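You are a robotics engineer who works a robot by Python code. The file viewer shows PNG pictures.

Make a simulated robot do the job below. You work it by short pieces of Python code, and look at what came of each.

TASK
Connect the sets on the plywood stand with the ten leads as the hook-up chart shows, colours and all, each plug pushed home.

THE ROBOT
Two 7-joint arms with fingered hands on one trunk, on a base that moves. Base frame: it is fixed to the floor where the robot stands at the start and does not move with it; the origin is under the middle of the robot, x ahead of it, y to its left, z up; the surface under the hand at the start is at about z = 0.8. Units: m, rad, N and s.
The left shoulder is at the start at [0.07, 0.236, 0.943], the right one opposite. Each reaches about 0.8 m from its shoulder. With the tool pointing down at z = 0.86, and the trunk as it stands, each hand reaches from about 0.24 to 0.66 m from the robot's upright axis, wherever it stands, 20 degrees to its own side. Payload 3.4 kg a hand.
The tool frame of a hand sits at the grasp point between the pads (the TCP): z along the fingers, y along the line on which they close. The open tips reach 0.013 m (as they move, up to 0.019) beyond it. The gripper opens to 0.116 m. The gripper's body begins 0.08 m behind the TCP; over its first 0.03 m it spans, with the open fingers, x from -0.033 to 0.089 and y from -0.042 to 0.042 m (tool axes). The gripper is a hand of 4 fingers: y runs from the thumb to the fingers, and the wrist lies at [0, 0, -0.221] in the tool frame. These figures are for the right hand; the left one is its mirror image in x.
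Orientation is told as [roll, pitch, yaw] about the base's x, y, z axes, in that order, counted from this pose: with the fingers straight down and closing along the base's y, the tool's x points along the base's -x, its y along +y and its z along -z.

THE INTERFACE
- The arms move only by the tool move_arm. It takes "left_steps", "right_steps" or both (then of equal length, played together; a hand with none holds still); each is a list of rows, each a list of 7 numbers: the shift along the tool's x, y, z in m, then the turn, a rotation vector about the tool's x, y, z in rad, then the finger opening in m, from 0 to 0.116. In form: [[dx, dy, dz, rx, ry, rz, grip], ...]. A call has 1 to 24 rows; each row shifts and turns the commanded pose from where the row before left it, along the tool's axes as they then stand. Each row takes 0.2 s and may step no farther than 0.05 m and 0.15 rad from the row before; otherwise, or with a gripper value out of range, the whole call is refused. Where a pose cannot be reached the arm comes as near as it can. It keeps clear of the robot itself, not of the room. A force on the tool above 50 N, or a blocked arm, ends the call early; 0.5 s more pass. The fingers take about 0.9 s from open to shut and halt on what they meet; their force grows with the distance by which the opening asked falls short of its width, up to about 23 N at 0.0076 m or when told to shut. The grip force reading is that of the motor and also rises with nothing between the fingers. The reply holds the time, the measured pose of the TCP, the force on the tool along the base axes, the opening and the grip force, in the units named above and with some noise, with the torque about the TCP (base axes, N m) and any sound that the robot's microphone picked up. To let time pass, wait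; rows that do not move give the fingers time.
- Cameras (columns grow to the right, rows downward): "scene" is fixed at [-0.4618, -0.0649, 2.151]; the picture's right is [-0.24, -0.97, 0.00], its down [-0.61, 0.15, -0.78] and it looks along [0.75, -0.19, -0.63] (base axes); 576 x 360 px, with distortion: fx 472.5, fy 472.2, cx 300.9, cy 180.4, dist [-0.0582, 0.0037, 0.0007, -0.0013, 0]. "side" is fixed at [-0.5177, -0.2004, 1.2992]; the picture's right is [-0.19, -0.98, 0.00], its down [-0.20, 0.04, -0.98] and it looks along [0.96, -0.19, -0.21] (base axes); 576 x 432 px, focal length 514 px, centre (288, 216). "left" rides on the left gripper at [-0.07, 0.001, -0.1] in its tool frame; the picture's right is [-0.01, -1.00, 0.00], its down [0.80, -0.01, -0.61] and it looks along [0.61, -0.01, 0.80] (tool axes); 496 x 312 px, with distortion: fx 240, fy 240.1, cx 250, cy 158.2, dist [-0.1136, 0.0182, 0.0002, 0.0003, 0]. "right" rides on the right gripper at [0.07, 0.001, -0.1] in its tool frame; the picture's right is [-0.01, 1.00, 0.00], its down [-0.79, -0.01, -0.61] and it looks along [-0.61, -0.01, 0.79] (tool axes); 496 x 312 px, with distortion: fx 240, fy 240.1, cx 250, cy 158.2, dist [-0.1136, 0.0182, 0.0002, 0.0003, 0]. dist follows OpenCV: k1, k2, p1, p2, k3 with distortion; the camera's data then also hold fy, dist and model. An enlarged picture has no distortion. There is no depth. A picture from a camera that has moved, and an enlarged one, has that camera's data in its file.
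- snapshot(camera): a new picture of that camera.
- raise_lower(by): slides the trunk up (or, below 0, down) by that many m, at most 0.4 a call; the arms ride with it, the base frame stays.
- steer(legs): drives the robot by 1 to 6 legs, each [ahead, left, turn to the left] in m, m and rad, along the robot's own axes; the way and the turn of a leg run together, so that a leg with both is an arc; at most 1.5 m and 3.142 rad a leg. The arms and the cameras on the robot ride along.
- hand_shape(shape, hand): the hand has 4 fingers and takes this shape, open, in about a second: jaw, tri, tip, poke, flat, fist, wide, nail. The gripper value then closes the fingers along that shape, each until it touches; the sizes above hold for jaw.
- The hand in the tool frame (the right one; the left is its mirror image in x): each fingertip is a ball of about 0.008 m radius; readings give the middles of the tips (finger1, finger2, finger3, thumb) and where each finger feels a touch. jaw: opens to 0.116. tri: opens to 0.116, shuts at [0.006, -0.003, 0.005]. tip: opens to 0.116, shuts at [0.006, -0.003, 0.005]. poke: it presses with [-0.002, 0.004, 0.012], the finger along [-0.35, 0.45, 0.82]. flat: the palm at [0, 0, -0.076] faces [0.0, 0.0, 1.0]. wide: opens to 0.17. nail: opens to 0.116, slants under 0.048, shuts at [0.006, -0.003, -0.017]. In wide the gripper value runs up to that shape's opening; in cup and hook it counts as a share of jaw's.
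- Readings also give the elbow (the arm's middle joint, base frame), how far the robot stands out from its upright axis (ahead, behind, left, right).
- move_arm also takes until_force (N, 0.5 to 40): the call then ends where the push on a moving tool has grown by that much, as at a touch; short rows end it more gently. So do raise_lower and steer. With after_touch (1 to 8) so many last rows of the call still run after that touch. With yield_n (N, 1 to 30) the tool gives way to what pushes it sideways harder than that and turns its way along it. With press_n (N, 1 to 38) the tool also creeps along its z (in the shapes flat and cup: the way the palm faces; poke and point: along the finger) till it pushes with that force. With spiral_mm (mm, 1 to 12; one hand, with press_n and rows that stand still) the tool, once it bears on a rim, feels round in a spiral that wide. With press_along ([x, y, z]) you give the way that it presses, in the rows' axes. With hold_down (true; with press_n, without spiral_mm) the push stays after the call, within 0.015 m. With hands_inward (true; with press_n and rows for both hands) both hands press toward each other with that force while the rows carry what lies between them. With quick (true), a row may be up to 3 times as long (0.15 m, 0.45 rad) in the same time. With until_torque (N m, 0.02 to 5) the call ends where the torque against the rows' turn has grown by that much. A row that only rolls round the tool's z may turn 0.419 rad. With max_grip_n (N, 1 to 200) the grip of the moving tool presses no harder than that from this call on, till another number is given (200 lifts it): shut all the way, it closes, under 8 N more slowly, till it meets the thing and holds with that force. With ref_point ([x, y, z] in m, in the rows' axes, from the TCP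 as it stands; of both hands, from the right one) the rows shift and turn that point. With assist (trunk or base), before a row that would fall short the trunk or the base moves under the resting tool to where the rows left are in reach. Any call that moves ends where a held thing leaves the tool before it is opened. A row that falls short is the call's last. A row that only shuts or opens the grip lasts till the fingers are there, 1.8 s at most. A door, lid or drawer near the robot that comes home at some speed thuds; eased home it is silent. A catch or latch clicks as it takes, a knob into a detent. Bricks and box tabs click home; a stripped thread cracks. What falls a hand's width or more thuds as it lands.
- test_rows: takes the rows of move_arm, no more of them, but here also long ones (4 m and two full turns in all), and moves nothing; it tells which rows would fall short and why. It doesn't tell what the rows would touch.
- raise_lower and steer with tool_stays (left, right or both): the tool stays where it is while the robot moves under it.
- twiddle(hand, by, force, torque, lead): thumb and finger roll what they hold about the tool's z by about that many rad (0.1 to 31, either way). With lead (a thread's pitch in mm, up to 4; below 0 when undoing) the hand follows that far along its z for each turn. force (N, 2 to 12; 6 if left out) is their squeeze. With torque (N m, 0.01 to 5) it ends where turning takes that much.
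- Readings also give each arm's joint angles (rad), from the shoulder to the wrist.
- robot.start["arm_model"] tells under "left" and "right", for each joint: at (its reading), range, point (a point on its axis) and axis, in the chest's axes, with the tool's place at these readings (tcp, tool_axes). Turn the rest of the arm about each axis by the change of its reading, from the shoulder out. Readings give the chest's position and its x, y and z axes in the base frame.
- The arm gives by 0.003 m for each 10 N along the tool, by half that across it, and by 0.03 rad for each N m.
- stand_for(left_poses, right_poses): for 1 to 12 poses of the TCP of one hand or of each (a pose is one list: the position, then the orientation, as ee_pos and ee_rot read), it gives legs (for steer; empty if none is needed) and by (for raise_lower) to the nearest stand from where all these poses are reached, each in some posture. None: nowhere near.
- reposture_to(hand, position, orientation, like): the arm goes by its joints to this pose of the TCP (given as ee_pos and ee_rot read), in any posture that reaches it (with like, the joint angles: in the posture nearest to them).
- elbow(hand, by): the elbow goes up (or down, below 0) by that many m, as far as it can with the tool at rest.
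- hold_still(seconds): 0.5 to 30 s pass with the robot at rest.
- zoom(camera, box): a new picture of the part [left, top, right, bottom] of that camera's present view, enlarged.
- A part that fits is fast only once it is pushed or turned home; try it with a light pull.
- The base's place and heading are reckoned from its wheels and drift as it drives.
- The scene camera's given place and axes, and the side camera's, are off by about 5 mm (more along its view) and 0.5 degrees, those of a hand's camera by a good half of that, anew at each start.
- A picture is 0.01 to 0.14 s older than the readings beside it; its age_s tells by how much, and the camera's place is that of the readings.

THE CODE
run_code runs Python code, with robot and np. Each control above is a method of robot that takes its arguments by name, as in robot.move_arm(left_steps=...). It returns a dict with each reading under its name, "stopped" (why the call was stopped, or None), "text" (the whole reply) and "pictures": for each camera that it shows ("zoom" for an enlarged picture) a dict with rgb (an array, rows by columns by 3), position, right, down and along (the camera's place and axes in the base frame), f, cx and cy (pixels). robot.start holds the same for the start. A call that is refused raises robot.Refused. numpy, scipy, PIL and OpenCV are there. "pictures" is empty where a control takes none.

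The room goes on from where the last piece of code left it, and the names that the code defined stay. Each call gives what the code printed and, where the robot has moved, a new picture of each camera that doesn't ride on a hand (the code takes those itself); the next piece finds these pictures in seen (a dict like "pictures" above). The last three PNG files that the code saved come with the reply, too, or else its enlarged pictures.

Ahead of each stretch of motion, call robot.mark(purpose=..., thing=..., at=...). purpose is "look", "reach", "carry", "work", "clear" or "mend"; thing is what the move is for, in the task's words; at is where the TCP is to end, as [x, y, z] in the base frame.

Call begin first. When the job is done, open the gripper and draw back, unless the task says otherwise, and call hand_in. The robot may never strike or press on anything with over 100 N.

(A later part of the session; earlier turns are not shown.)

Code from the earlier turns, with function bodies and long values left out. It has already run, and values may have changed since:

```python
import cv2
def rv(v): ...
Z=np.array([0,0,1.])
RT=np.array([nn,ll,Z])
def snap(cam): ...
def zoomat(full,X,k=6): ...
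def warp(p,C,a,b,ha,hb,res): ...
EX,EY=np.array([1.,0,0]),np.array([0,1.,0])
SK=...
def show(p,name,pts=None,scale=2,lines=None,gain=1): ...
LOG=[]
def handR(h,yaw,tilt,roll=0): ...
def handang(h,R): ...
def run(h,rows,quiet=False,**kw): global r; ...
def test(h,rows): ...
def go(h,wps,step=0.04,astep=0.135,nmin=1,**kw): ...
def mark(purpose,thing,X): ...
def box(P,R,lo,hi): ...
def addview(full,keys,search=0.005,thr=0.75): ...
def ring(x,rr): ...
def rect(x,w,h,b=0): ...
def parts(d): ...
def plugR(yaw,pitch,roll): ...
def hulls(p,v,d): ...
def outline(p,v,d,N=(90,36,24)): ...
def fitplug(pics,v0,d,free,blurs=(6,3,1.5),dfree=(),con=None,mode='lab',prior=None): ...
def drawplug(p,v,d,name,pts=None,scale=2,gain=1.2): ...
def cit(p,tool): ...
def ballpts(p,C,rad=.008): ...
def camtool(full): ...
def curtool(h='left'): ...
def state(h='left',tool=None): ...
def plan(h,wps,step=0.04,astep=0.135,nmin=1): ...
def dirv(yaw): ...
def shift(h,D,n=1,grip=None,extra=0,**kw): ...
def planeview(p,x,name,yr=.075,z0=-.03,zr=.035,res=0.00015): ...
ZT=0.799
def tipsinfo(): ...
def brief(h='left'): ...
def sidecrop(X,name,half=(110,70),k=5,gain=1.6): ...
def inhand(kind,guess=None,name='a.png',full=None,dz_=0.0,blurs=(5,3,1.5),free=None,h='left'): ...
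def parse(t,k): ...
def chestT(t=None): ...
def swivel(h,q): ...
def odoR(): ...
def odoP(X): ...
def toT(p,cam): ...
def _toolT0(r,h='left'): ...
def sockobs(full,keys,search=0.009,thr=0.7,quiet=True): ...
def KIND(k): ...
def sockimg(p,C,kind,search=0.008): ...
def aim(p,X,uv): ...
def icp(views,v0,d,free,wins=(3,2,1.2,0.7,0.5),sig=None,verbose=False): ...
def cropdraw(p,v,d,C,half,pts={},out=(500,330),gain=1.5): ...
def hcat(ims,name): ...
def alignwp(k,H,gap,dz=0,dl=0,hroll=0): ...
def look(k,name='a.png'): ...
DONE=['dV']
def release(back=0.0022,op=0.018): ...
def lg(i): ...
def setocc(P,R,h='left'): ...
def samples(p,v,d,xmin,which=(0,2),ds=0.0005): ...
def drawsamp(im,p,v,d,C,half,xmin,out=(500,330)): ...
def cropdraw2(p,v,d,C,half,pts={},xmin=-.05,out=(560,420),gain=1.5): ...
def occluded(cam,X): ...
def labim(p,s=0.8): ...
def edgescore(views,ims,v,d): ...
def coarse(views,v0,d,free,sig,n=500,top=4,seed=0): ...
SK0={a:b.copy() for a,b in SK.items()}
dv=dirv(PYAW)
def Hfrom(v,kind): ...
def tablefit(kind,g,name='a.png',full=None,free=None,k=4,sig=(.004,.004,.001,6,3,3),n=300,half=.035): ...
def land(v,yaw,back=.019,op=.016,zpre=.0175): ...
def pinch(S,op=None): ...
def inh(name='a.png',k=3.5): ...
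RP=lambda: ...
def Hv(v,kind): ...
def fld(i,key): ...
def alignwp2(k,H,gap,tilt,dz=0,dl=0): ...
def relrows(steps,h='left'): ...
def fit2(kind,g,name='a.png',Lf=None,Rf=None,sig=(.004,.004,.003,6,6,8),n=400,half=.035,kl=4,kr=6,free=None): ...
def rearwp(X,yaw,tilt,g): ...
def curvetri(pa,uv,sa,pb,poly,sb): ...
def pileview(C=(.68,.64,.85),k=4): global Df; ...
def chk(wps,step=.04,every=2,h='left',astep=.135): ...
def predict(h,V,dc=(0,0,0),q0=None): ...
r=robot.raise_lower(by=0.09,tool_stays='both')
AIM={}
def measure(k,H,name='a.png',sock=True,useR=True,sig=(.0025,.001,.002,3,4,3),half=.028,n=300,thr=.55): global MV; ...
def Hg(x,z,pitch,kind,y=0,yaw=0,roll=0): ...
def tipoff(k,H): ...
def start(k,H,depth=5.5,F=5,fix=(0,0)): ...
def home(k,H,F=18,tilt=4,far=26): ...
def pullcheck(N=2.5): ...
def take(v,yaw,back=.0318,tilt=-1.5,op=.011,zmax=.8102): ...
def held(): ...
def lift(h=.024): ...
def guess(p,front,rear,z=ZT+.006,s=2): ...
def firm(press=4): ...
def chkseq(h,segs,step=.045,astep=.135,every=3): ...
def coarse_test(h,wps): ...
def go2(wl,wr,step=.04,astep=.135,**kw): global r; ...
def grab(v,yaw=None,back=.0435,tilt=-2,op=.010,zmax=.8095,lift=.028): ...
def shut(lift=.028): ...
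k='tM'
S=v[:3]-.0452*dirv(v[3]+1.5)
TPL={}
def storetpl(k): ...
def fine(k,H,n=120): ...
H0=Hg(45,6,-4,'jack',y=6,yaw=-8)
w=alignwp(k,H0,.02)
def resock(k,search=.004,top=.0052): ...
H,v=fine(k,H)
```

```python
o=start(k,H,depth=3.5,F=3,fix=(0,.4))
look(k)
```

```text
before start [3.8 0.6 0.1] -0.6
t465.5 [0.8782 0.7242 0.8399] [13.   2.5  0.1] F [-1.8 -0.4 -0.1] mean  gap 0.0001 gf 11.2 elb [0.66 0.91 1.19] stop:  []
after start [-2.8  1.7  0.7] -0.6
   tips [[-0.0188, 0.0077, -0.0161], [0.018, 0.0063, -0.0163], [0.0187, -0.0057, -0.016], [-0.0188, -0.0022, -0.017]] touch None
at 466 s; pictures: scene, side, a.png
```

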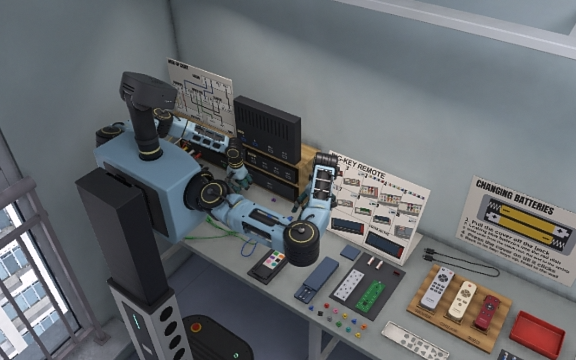

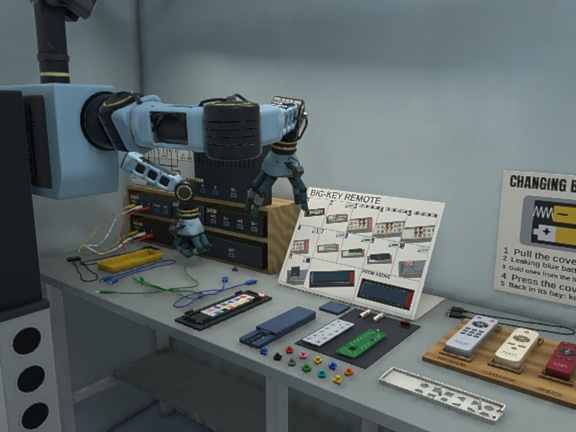

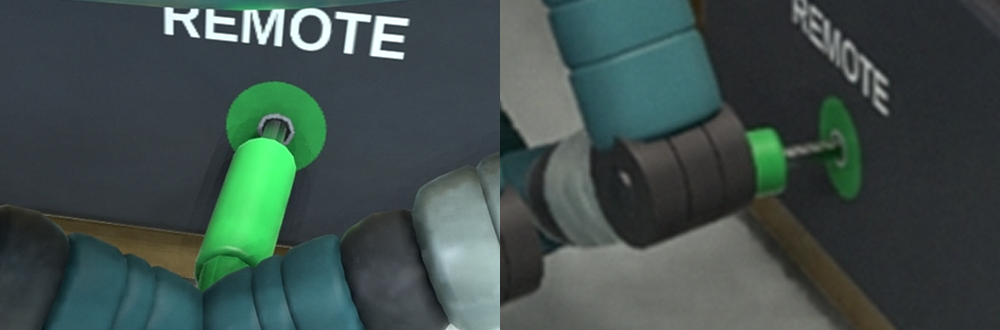

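```python
run('left',relrows([(2.,0.2,0,0)]*3+[(2.5,0,0,0)]*5),until_force=14,max_grip_n=16);print(tipoff(k,H));tipsinfo()
look(k)
```

```text
t467.8 [0.8934 0.7244 0.8407] [13.   2.5  0. ] F [-13.7  -2.1   0.6] mean  gap 0.0001 gf 4.9 elb [0.66 0.9  1.18] stop:  ['heard: snap']
(array([-18.0642,   1.9724,  -0.1722]), np.float64(-0.6068738709312618))
   tips [[-0.0188, 0.0082, -0.0174], [0.0188, 0.0052, -0.0161], [0.0189, -0.0074, -0.0163], [-0.0184, -0.0036, -0.0157]] touch [None, [0.0221, 0.003, -0.0131], [0.0229, -0.0019, -0.0134], None]
at 471 s; pictures: scene, side, a.png
```

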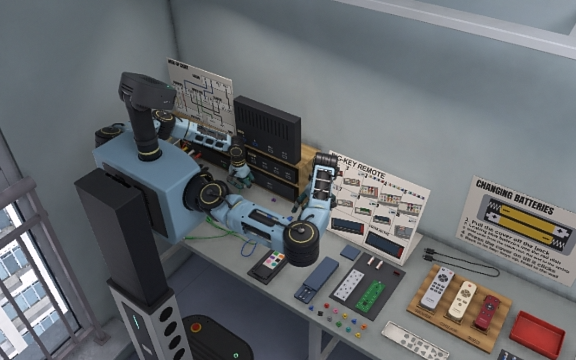

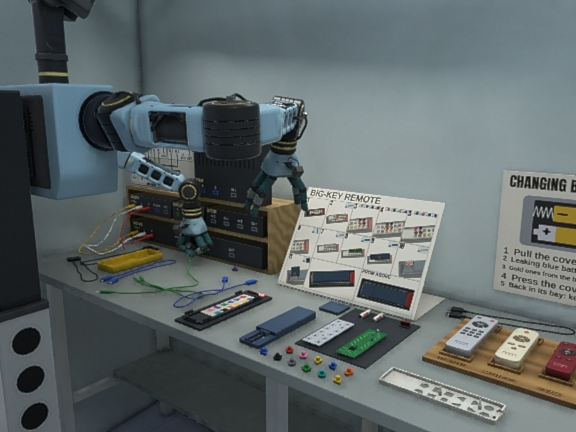

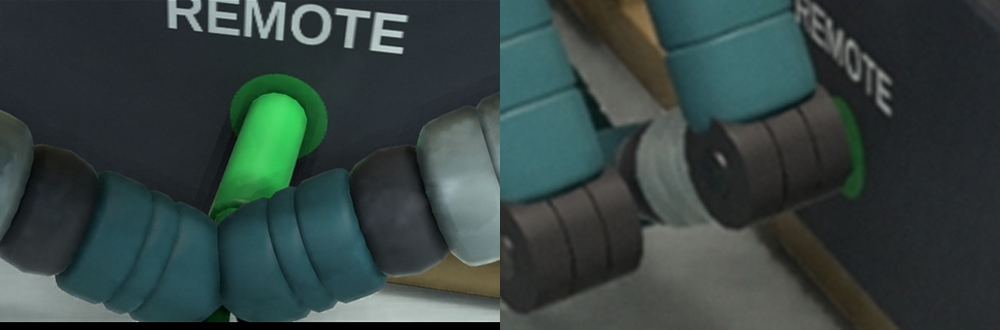

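```python
def pullcheck(N=2.5):
    p0=state()[0];F=-(RT@np.array(r['left_wrist_force']))@dv
    if F>3: shift('left',-dv*(F-1)/3300,n=2,quiet=True)
    for i in range(3):
        F=-(RT@np.array(r['left_wrist_force']))@dv
        shift('left',-dv*float(np.clip((F+N)/2600,.0006,.003)),n=1,extra=2,quiet=True)
        f=(RT@np.array(r['left_mean force']))@dv
        if f>1.3: break
    print('pull %.1f N, hand back %.1f mm'%(f,-(state()[0]-p0)@dv*1000),[l for l in r['text'].split('\n') if 'heard' in l])
pullcheck();look(k,'c.png')
mark('clear','first green plug',[.85,.71,.88]);release(back=.001,op=.016);DONE.append(k)
Sf=snap('scene');show(zoomat(Sf,np.array([.64,.6,.8]),5),'a.png',scale=1.8,gain=1.3)
Df=snap('side');show(zoomat(Df,np.array([.68,.64,.81]),4),'b.png',scale=1.8,gain=1.3)
```

```text
pull 1.8 N, hand back 4.9 mm []
at 483 s; pictures: scene, side, c.png, a.png, b.png
```

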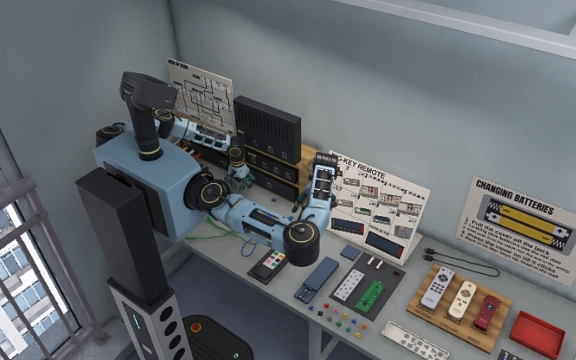

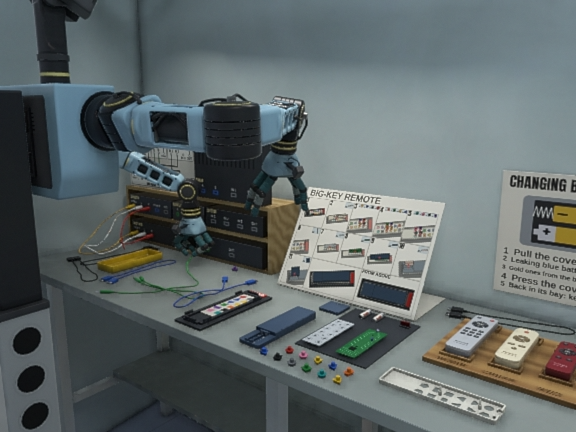

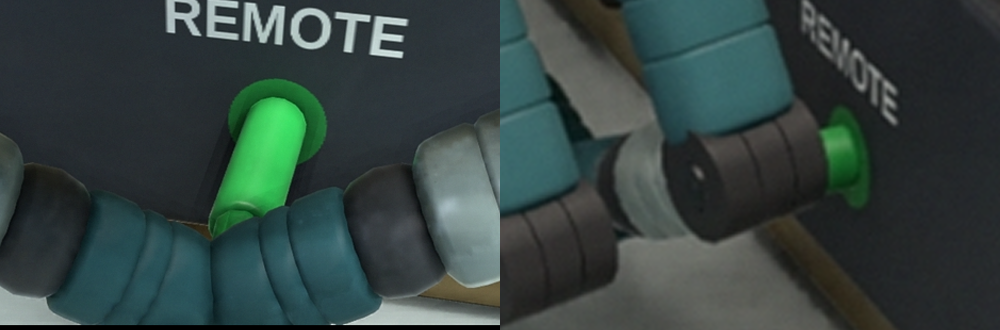

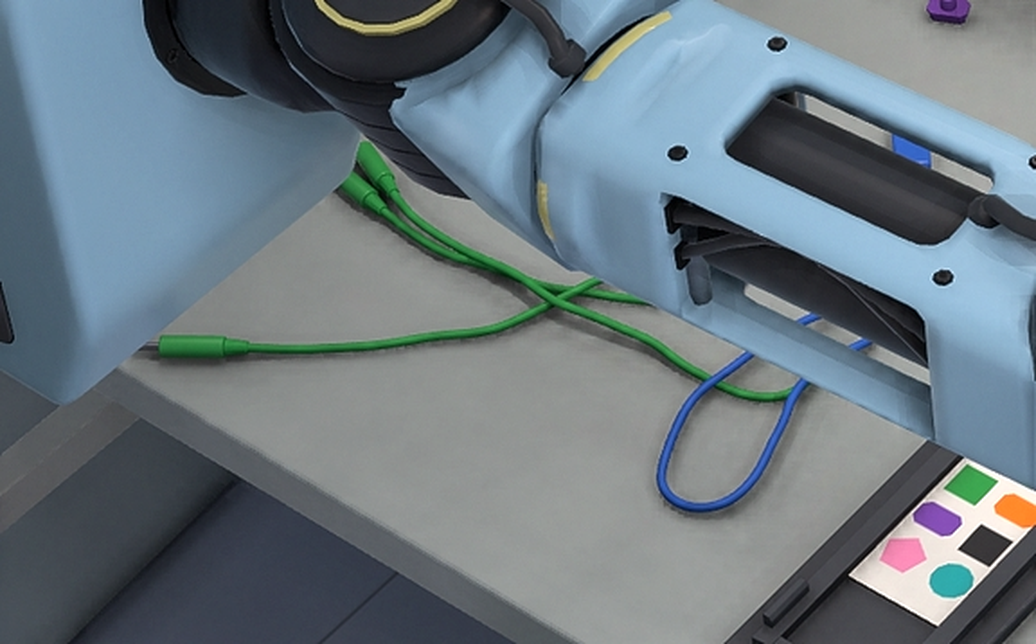

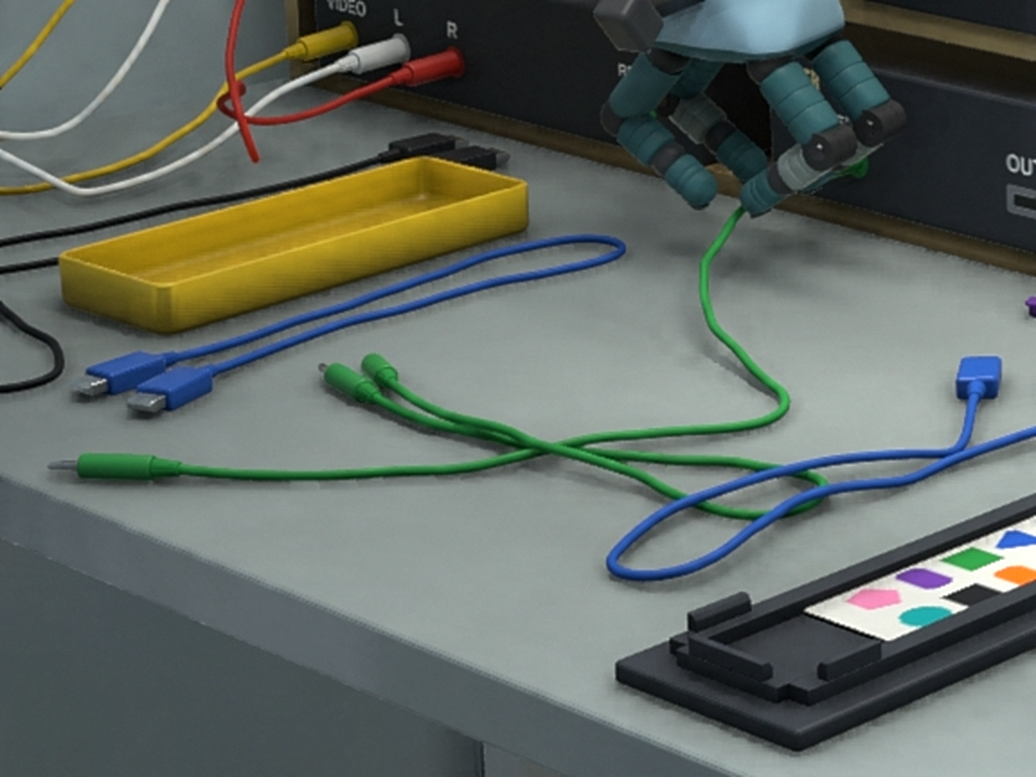

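```python
ps=zoomat(Sf,np.array([.64,.6,.8]),5);g=guess(ps,(160,346),(248,347),z=ZT+.005,s=1.8);print(g)
pd=zoomat(Df,np.array([.68,.64,.81]),4);print(guess(pd,(80,466),(180,468),z=ZT+.005,s=1.8))
S=np.array([g[0],g[1],0])-.047*dirv(g[2])
mark('reach','second plug of that green lead',[S[0],S[1],.808])
W=[[.882,.722,.868,13,2,0,.016],[.82,.71,.885,28,1,0,.014],[.66,.68,.885,90,-1,0,.012],[S[0]+.012,S[1]-.008,.858,g[2]-5,-2,0,.011],[S[0],S[1],.836,g[2],-2,0,.011]]
chk(W,every=5)
go('left',W,max_grip_n=22)
Lf=snap('left');v=tablefit('jack',g,name='b.png',full=Lf,sig=(.004,.004,.001,5,3,3),n=250);show(Lf,'a.png',scale=2)
```

```text
[np.float64(0.5331193797192809), np.float64(0.710048599515281), np.float64(125.38305751801454)]
[np.float64(0.5324529910013716), np.float64(0.7093868367592099), np.float64(126.84832817980538)]
17 every row is in reach
left fingertips at the last pose, as now bent (base frame): [[0.884, -0.027, 0.838], [0.893, 0.01, 0.836], [0.862, 0.018, 0.836], [0.853, -0.019, 0.838]]
[[ 0.89  0.72  0.86  0.67  0.91  1.2   0.    1.32  0.38 -1.86  1.23  1.42 -1.11 -0.44]
 [ 0.76  0.7   0.88  0.65  0.95  1.21  0.    1.35  0.53 -1.89  1.78  1.27 -1.2   0.58]
 [ 0.67  0.68  0.88  0.64  0.95  1.19  0.    1.25  0.55 -1.87  2.02  1.11 -1.28  1.47]
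 [ 0.57  0.67  0.85  0.62  0.95  1.13  0.    1.02  0.52 -1.91  2.18  0.79 -1.37  2.36]]
t487.2 [0.5615 0.6762 0.8351] [125.4  -1.9   0.1] F [ 0.1 -0.1  0.2] mean  gap 0.0116 gf 0.0 elb [0.61 0.96 1.13] stop:  []
on table [  0.5333   0.7127   0.804  125.4629   0.       0.    ] [(127, 0.07, 0.06)] 0.71
at 487 s; pictures: scene, side, b.png, a.png
```

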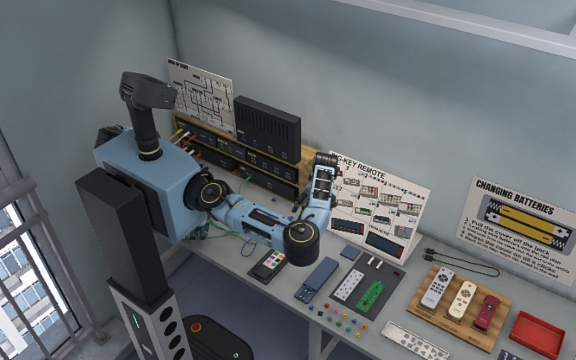

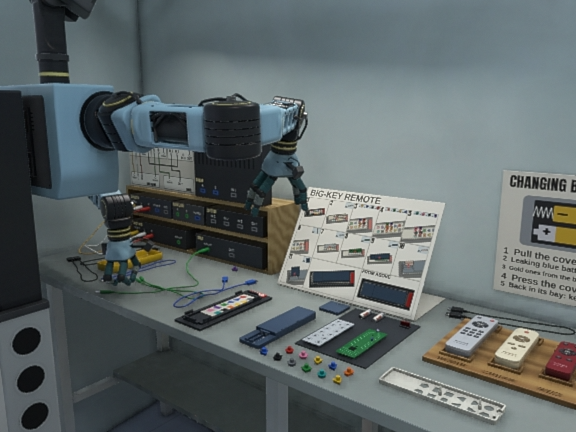

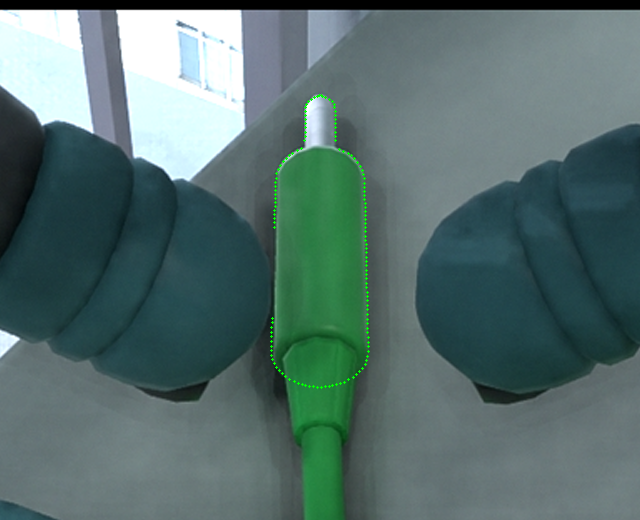

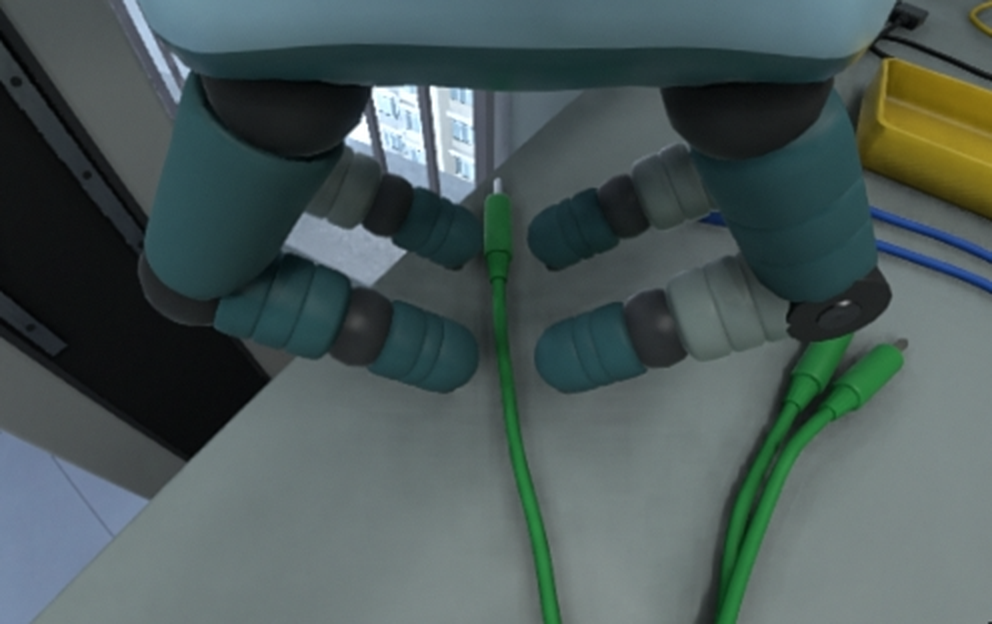

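```python
def shut(lift=.028,press=4):
    shift('left',[0,0,0],n=1,grip=0,press_n=press,max_grip_n=22,extra=2)
    shift('left',[0,0,lift],n=4);tipsinfo();inh('a.png',2.)
if grab(v,yaw=v[3]+2.5,back=.0452,zmax=.8102): shut()
```

```text
t489.9 [0.5585 0.6764 0.808 ] [128.1  -2.    0.1] F [1.5 0.  1.6] mean  gap 0.0108 gf 0.0 elb [0.6  0.95 1.12] stop: stopped in row 6 (left hand): the force on the tool changed by as much as was asked; the c []
   tips [[-0.0184, 0.0128, -0.0173], [0.019, 0.0133, -0.0171], [0.0193, -0.0128, -0.0181], [-0.0186, -0.0141, -0.0169]] touch [None, [0.0235, 0.0095, -0.0091], [0.0236, -0.0107, -0.009], None]
t491.4 [0.559  0.6765 0.8084] [128.1  -2.    0. ] F [-0.4  0.2  3.9] mean [-0.1  0.4  4.7] gap 0.0002 gf 22.5 elb [0.6  0.95 1.12] stop:  []
t493.0 [0.557  0.6754 0.8344] [128.1  -2.1   0.1] F [-0.  -0.6 -0.5] mean  gap 0.0002 gf 21.9 elb [0.61 0.96 1.12] stop:  []
   tips [[-0.0196, 0.0059, -0.017], [0.019, 0.0056, -0.0169], [0.0186, -0.0052, -0.017], [-0.019, -0.0046, -0.0171]] touch None
at 493 s; pictures: scene, side, a.png
```

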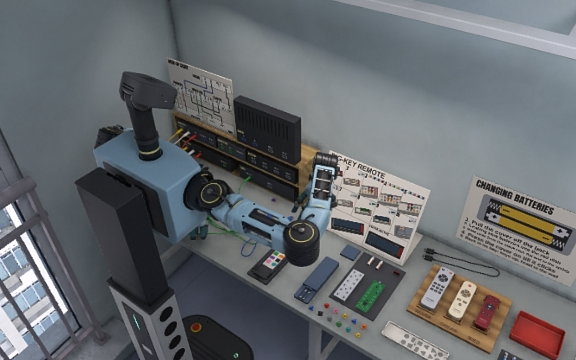

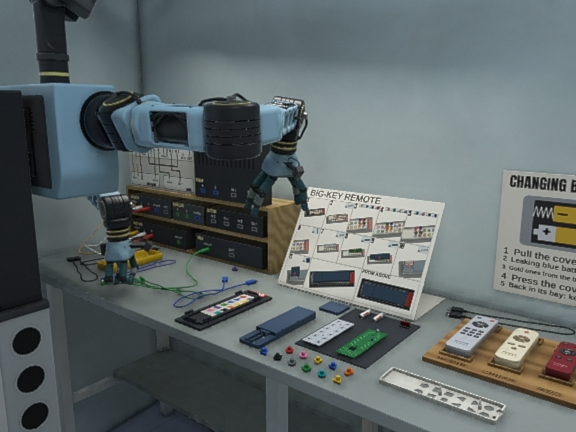

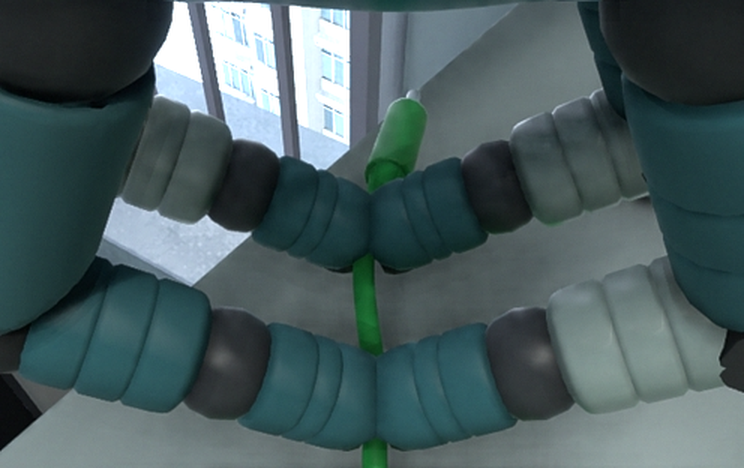

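```python
k='hB';H0=Hg(43.5,7.5,-3,'jack',y=9,yaw=-13);w=alignwp(k,H0,.019);w[2]-=.003;w[4]=5;w[1]+=.004;print(np.round(w,3))
mark('carry','second plug of that green lead',w)
go('left',[[.585,.705,.885,108,-1,0,0],[.68,.775,.94,62,1,0,0],[.785,.815,.945,25,4,0,0],w],step=.028)
H,v=measure(k,H0,sig=(.0025,.002,.0025,3,4,3));storetpl(k)
Df=snap('side');show(zoomat(Df,np.array([.72,.68,.84]),3.4),'b.png',scale=1.8,gain=1.3)
```

```text
[ 0.854  0.828  0.936 14.282  5.     0.     0.   ]
t497.1 [0.8537 0.8251 0.9362] [14.2  5.1  0. ] F [-0.1  0.2  0.3] mean  gap 0.0002 gf 22.1 elb [0.61 1.02 1.25] stop:  []
socket off prior by [ 0.1 -0.6 -0.6]
right cam socket off (mm) [ 1.6 -2. ] 0.73
in hand [46.   9.2  7.4] [-11.   -2.2   0.2] | world ang [3.2 2.8 1.2] | socket-tip (ahead,left,up) [16.8 -2.6 -0.5] [(114, 0.07, 0.04), (110, 0.08, 0.05)] 1.52
at 497 s; pictures: scene, side, a.png, b.png
```

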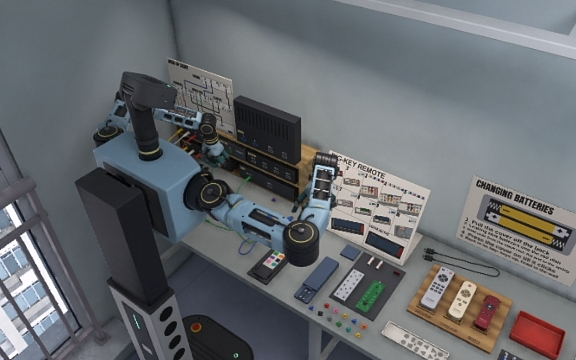

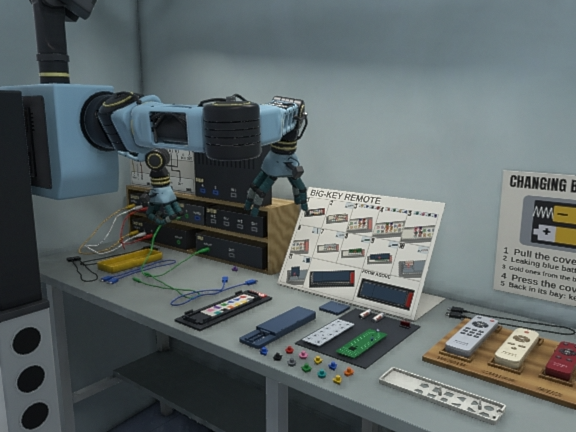

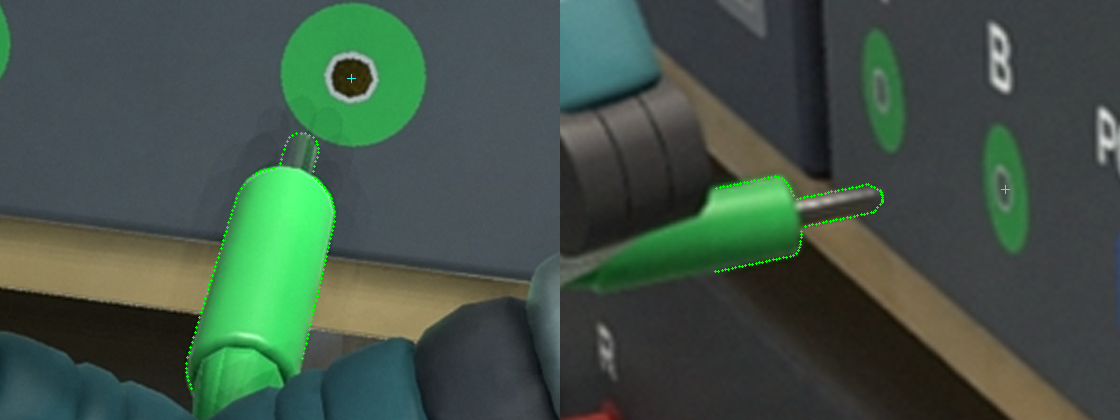

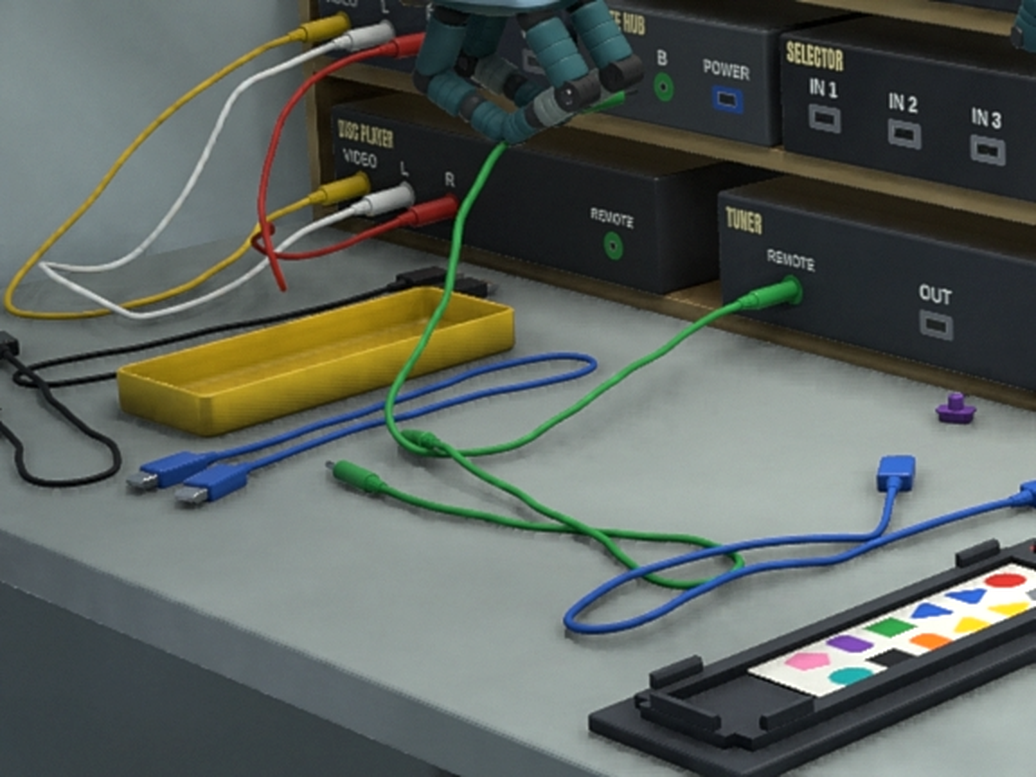

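```python
mark('work','second plug of that green lead',SK[k]-dv*.045)
go('left',[alignwp(k,H,.004)],step=.008,astep=.05)
H,v=fine(k,H)
o,_=tipoff(k,H)
if abs(o[1])<2.2 and abs(o[2])<2.2:
    o=start(k,H,depth=3.5,F=3,fix=(0,.4));look(k,'b.png')
```

```text
t498.2 [0.8685 0.8245 0.9391] [12.3  2.2 -0.3] F [ 0.1  0.4 -0.9] mean  gap 0.0002 gf 22.0 elb [0.62 1.01 1.25] stop:  []
socket re-found, moved [0.2 0.3 0.5] 0.98
in hand [44.4  8.9  6.6] [-10.6  -2.7   0.2] | world ang [ 1.7 -0.5  0.3] | socket-tip (ahead,left,up) [ 4.2  0.8 -0.6] [(111, 0.09, 0.05), (109, 0.18, 0.15)] 1.42
before start [ 4.2  0.8 -0.6] -0.5
t499.4 [0.8756 0.8247 0.9402] [12.2  2.3 -0.2] F [-0.7 -0.1 -0.7] mean  gap 0.0002 gf 22.1 elb [0.62 1.   1.25] stop:  []
after start [-3.   0.9 -1.8] -0.4
   tips [[-0.0196, 0.0059, -0.017], [0.019, 0.0056, -0.0169], [0.0186, -0.0052, -0.017], [-0.019, -0.0046, -0.0171]] touch None
at 499 s; pictures: scene, side, a.png, b.png
```

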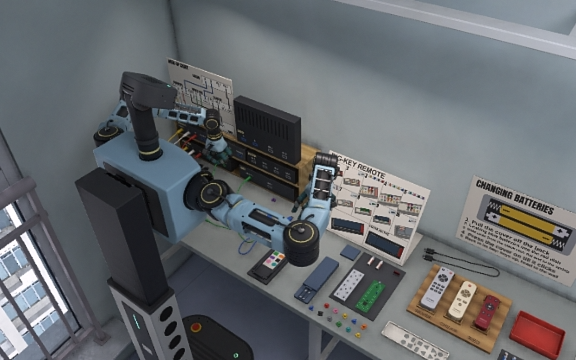

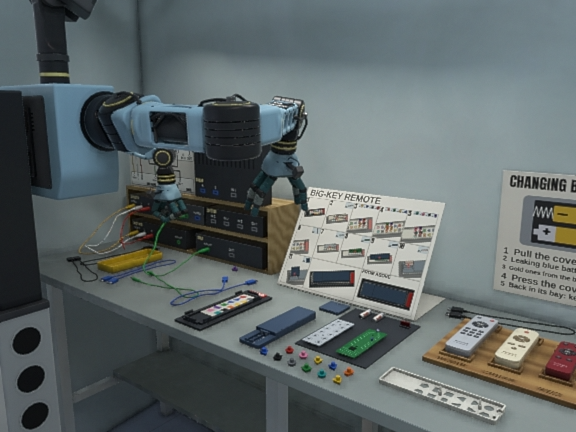

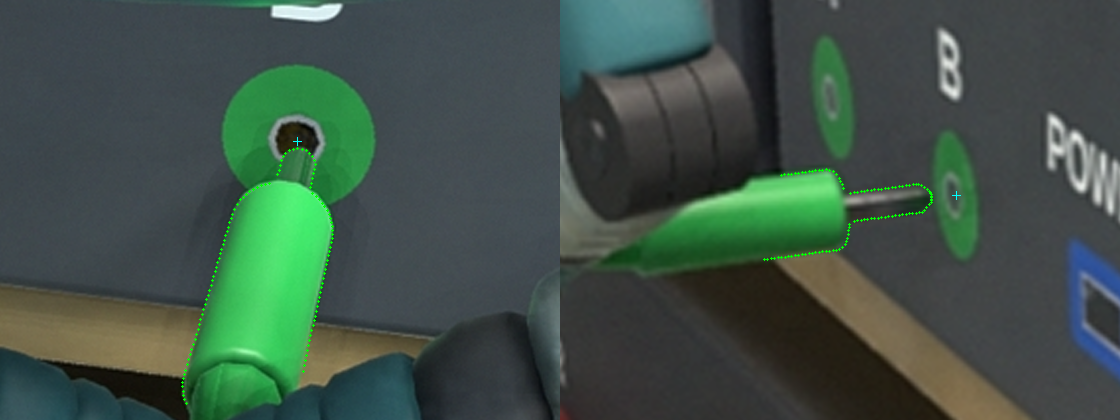

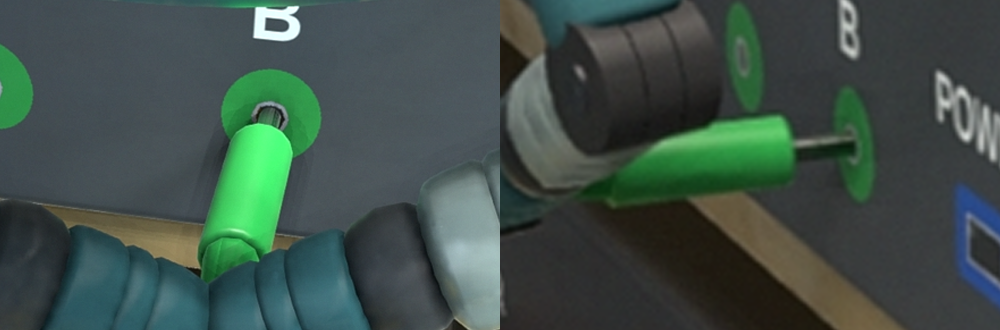

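```python
def push(k,H,thing,F=15,n=8,away=None,back=.001,op=.016):
    i0=len(LOG);run('left',relrows([(2.,0,0,0)]*2+[(2.5,0,0,0)]*(n-2)),until_force=F);print(tipoff(k,H))
    ok=any('snap' in l for t in LOG[i0:] for l in t.split('\n') if 'heard' in l)
    if ok: finish(k,thing,away,back,op)
    else: tipsinfo();look(k,'c.png')
    return ok
def finish(k,thing,away=None,back=.001,op=.016):
    pullcheck();look(k,'c.png');mark('clear',thing,state()[0]+[-.03,0,.04] if away is None else away);release(back=back,op=op);DONE.append(k)
push(k,H,'second plug of that green lead')
Df=snap('side');pd=zoomat(Df,np.array([.68,.68,.81]),6);show(pd,'b.png',scale=1.8,gain=1.3)
Rf=snap('right');pr=zoomat(Rf,np.array([.69,.68,.81]),4);show(pr,'a.png',scale=2,gain=1.3)
```

```text
t501.5 [0.8897 0.8241 0.9389] [12.3  2.4 -0.2] F [-16.3  -1.2  -0.6] mean  gap 0.0002 gf 21.9 elb [0.63 0.99 1.25] stop:  ['heard: snap']
(array([-17.0502,   1.7073,  -0.6188]), np.float64(-0.28858942882110633))
pull 3.2 N, hand back 4.6 mm []
at 506 s; pictures: scene, side, c.png, b.png, a.png
```

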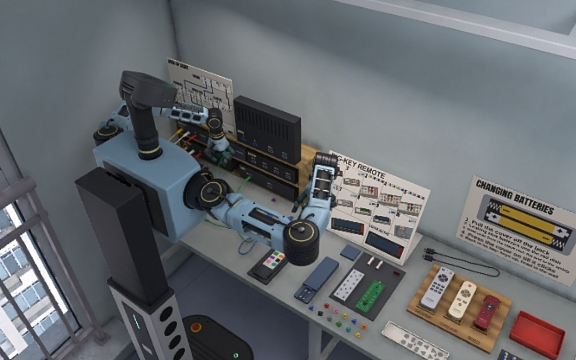

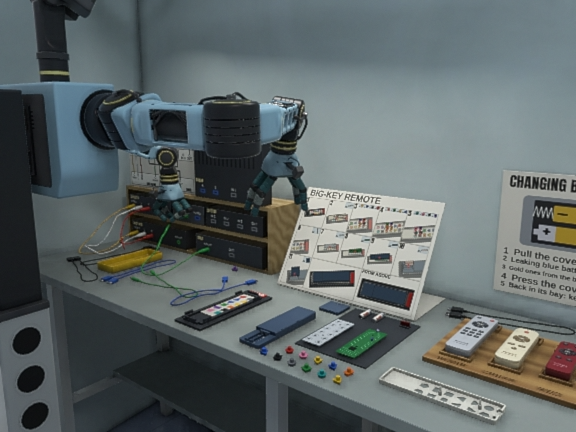

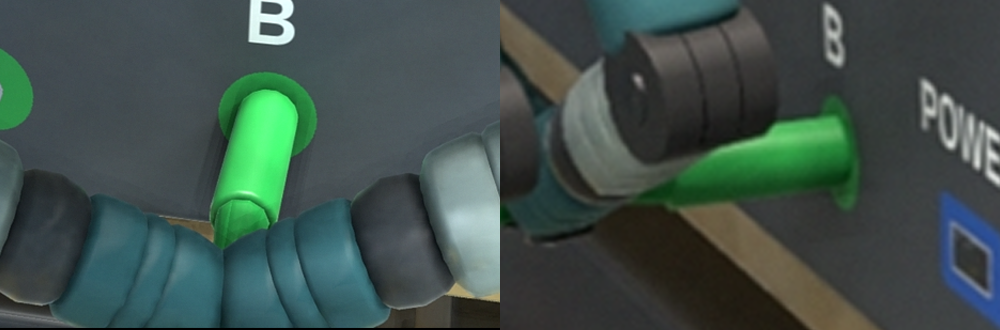

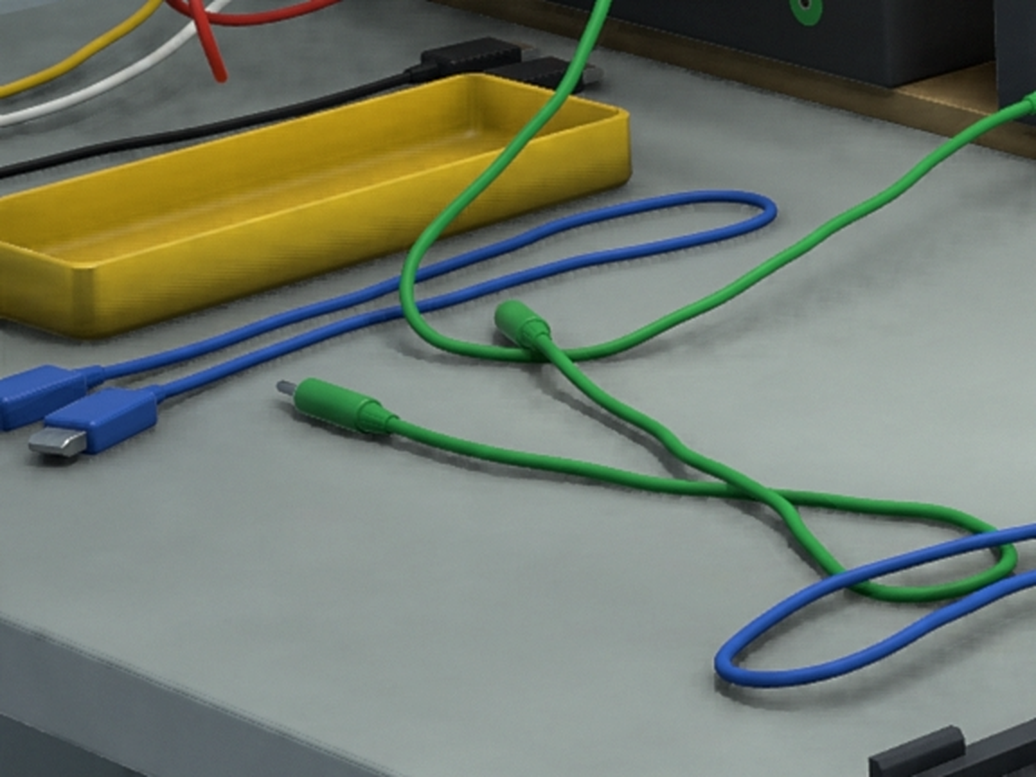

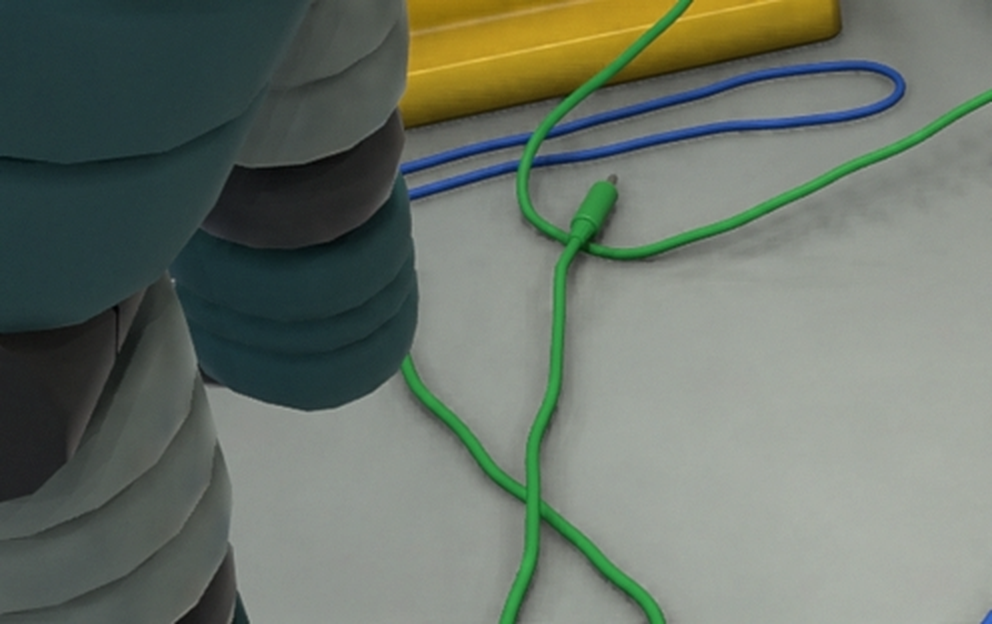

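```python
g=guess(pd,(300,393),(398,427),z=ZT+.005,s=1.8);print(g)
def hover(kind,g,pre,thing,back=.047,z=.836,dyaw=0,op=.011,**kw):
    global Lf
    S=np.array([g[0],g[1],0])-back*dirv(g[2]);mark('reach',thing,[S[0],S[1],.808])
    W=pre+[[S[0],S[1],z+.022,g[2]+dyaw,-2,0,op],[S[0],S[1],z,g[2]+dyaw,-2,0,op]]
    rows,V=plan('left',W);t=test('left',rows)
    if 'every row' not in t: print(t[:400]);return None
    go('left',W,max_grip_n=22)
    Lf=snap('left');v=tablefit(kind,g,name='b.png',full=Lf,sig=(.004,.004,.001,5,3,3),n=250,**kw);show(Lf,'a.png',scale=2);return v
v=hover('jack',g,[[.879,.822,.968,12,2,0,.016],[.82,.79,.98,28,1,0,.014],[.70,.70,.92,80,-1,0,.012]],'first plug of the other green lead')
```

```text
[np.float64(0.6518971292335445), np.float64(0.7403838132484514), np.float64(90.94053733690862)]
t509.8 [0.6538 0.6977 0.8356] [90.8 -2.4 -0.3] F [ 0.5  1.  -0.5] mean  gap 0.0111 gf 0.2 elb [0.64 0.96 1.18] stop:  []
on table [ 0.6526  0.7404  0.804  91.0736  0.      0.    ] [(145, 0.12, 0.11)] 0.64
at 510 s; pictures: scene, side, b.png, a.png
```

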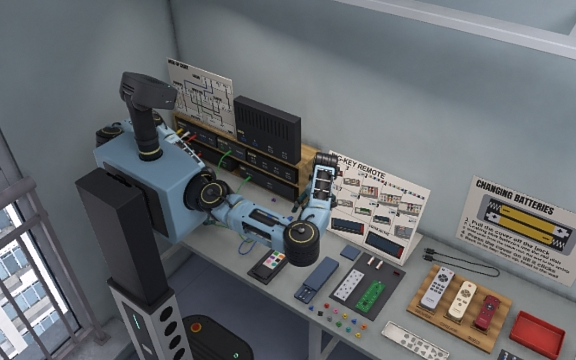

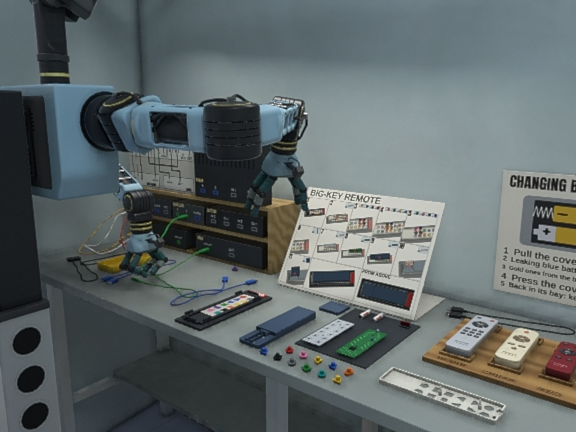

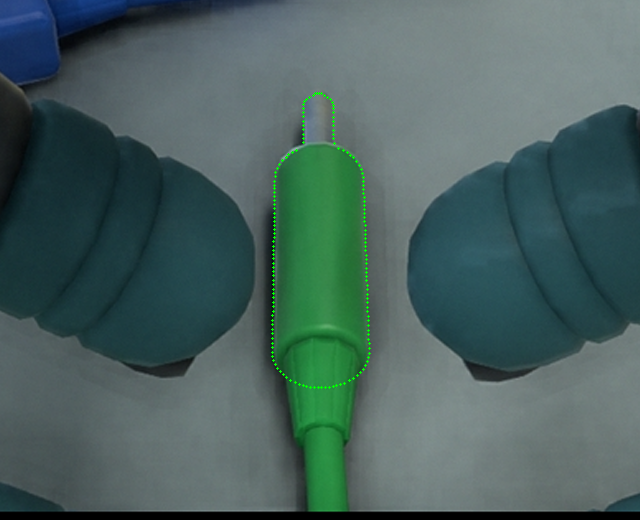

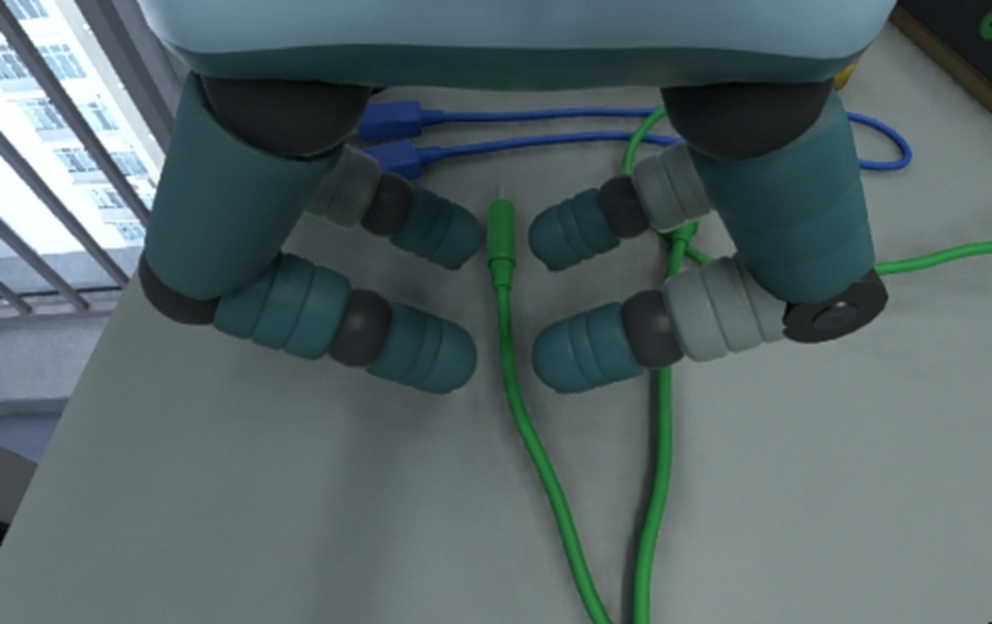

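```python
if grab(v,yaw=v[3]+3,back=.0452,zmax=.8102): shut()
print(handR('left',0,0,10)@[0,0,-.221])
```

```text
t513.4 [0.6521 0.6958 0.8064] [94.1 -1.9  0.2] F [-0.4 -0.5  1.2] mean  gap 0.0101 gf 0.1 elb [0.64 0.95 1.16] stop: stopped in row 6 (left hand): the force on the tool changed by as much as was asked; the c []
   tips [[-0.019, 0.0136, -0.0173], [0.0185, 0.0124, -0.0173], [0.0193, -0.0134, -0.0188], [-0.0195, -0.0135, -0.0171]] touch [None, [0.0234, 0.0108, -0.0081], [0.0228, -0.0098, -0.0088], None]
t514.7 [0.6522 0.6958 0.8066] [94.1 -1.9  0.2] F [ 0.2 -0.3  0.9] mean [0.1 0.2 3.4] gap 0.0001 gf 21.5 elb [0.64 0.95 1.16] stop:  []
t516.3 [0.6514 0.6968 0.8351] [94.2 -1.9  0.3] F [-0.4  1.2 -0.3] mean  gap 0.0001 gf 21.4 elb [0.64 0.96 1.18] stop:  []
   tips [[-0.0196, 0.0055, -0.0172], [0.0197, 0.0059, -0.017], [0.0192, -0.0055, -0.0169], [-0.02, -0.0054, -0.0173]] touch None
[ 0.     -0.0384  0.2176]
at 516 s; pictures: scene, side, a.png
```

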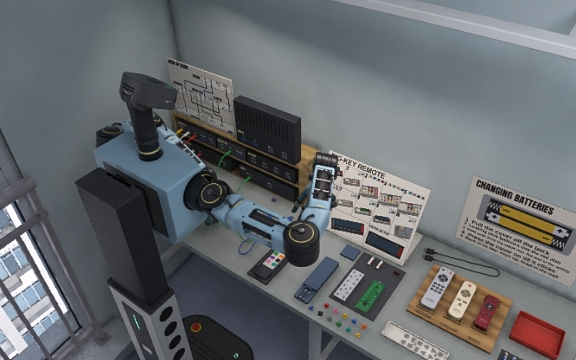

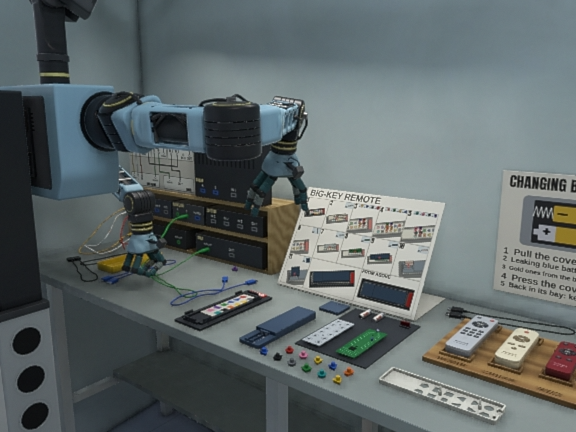

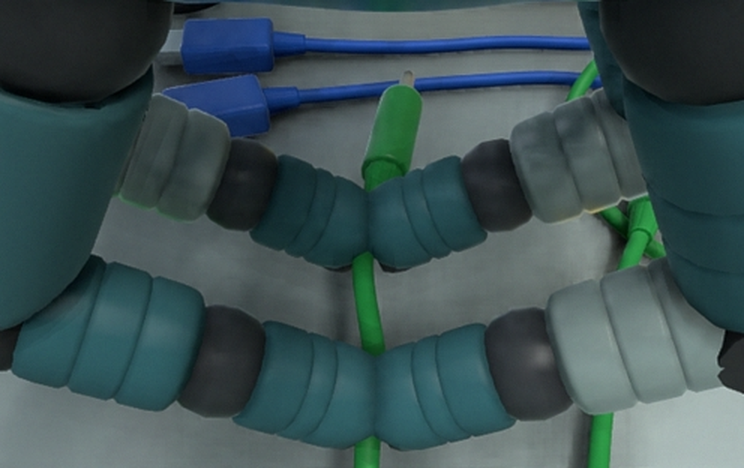

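```python
k='dM';H0=Hg(44.5,5.5,-2,'jack',y=8,yaw=-10);w=alignwp(k,H0,.019,hroll=-12);print(np.round(w,3));w[1]+=.002;w[2]=max(w[2],.8405)
mark('carry','first plug of the other green lead',w)
W=[[.652,.78,.872,86,-1,-2,0],[.675,.868,.885,50,1,-7,0],[.765,.888,.87,17,2,-12,0],[.825,.88,.85,w[3],w[4],-12,0],w]
chk(W,every=4)
go('left',W,step=.028)
H,v=measure(k,H0,sig=(.0025,.002,.0025,3,4,3));storetpl(k)
Df=snap('side');show(zoomat(Df,np.array([.72,.72,.84]),3.4),'b.png',scale=1.8,gain=1.3)
```

```text
[  0.852   0.876   0.838  11.519  -0.116 -12.      0.   ]
15 every row is in reach
left fingertips at the last pose, as now bent (base frame): [[1.185, -0.057, 0.843], [1.215, -0.08, 0.843], [1.223, -0.071, 0.84], [1.192, -0.048, 0.841]]
[[ 0.65  0.71  0.84  0.63  0.97  1.19  0.    1.27  0.62 -2.04  2.04  1.01 -1.12  1.65]
 [ 0.66  0.83  0.88  0.55  1.07  1.24  0.    1.5   1.1  -2.23  2.29  0.95 -1.04  1.01]
 [ 0.69  0.88  0.88  0.5   1.09  1.25  0.    1.63  1.29 -2.33  2.23  1.04 -0.88  0.22]
 [ 0.8   0.88  0.86  0.57  1.05  1.25  0.    1.59  1.   -2.28  1.71  1.64 -0.72 -0.74]]
t520.1 [0.8517 0.8744 0.8411] [ 11.8  -0.1 -11.8] F [-0.7 -0.2 -0.2] mean  gap 0.0001 gf 22.5 elb [0.6  1.02 1.22] stop:  []
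socket off prior by [-0.2 -0.  -0. ]
right cam socket off (mm) [-0.3  0.3] 0.76
in hand [44.1  7.7  6. ] [-9.3 -3.1  0. ] | world ang [  2.   -1.3 -11.6] | socket-tip (ahead,left,up) [19.7  0.5 -2. ] [(113, 0.05, 0.04), (150, 0.18, 0.08)] 1.39
at 521 s; pictures: scene, side, a.png, b.png
```

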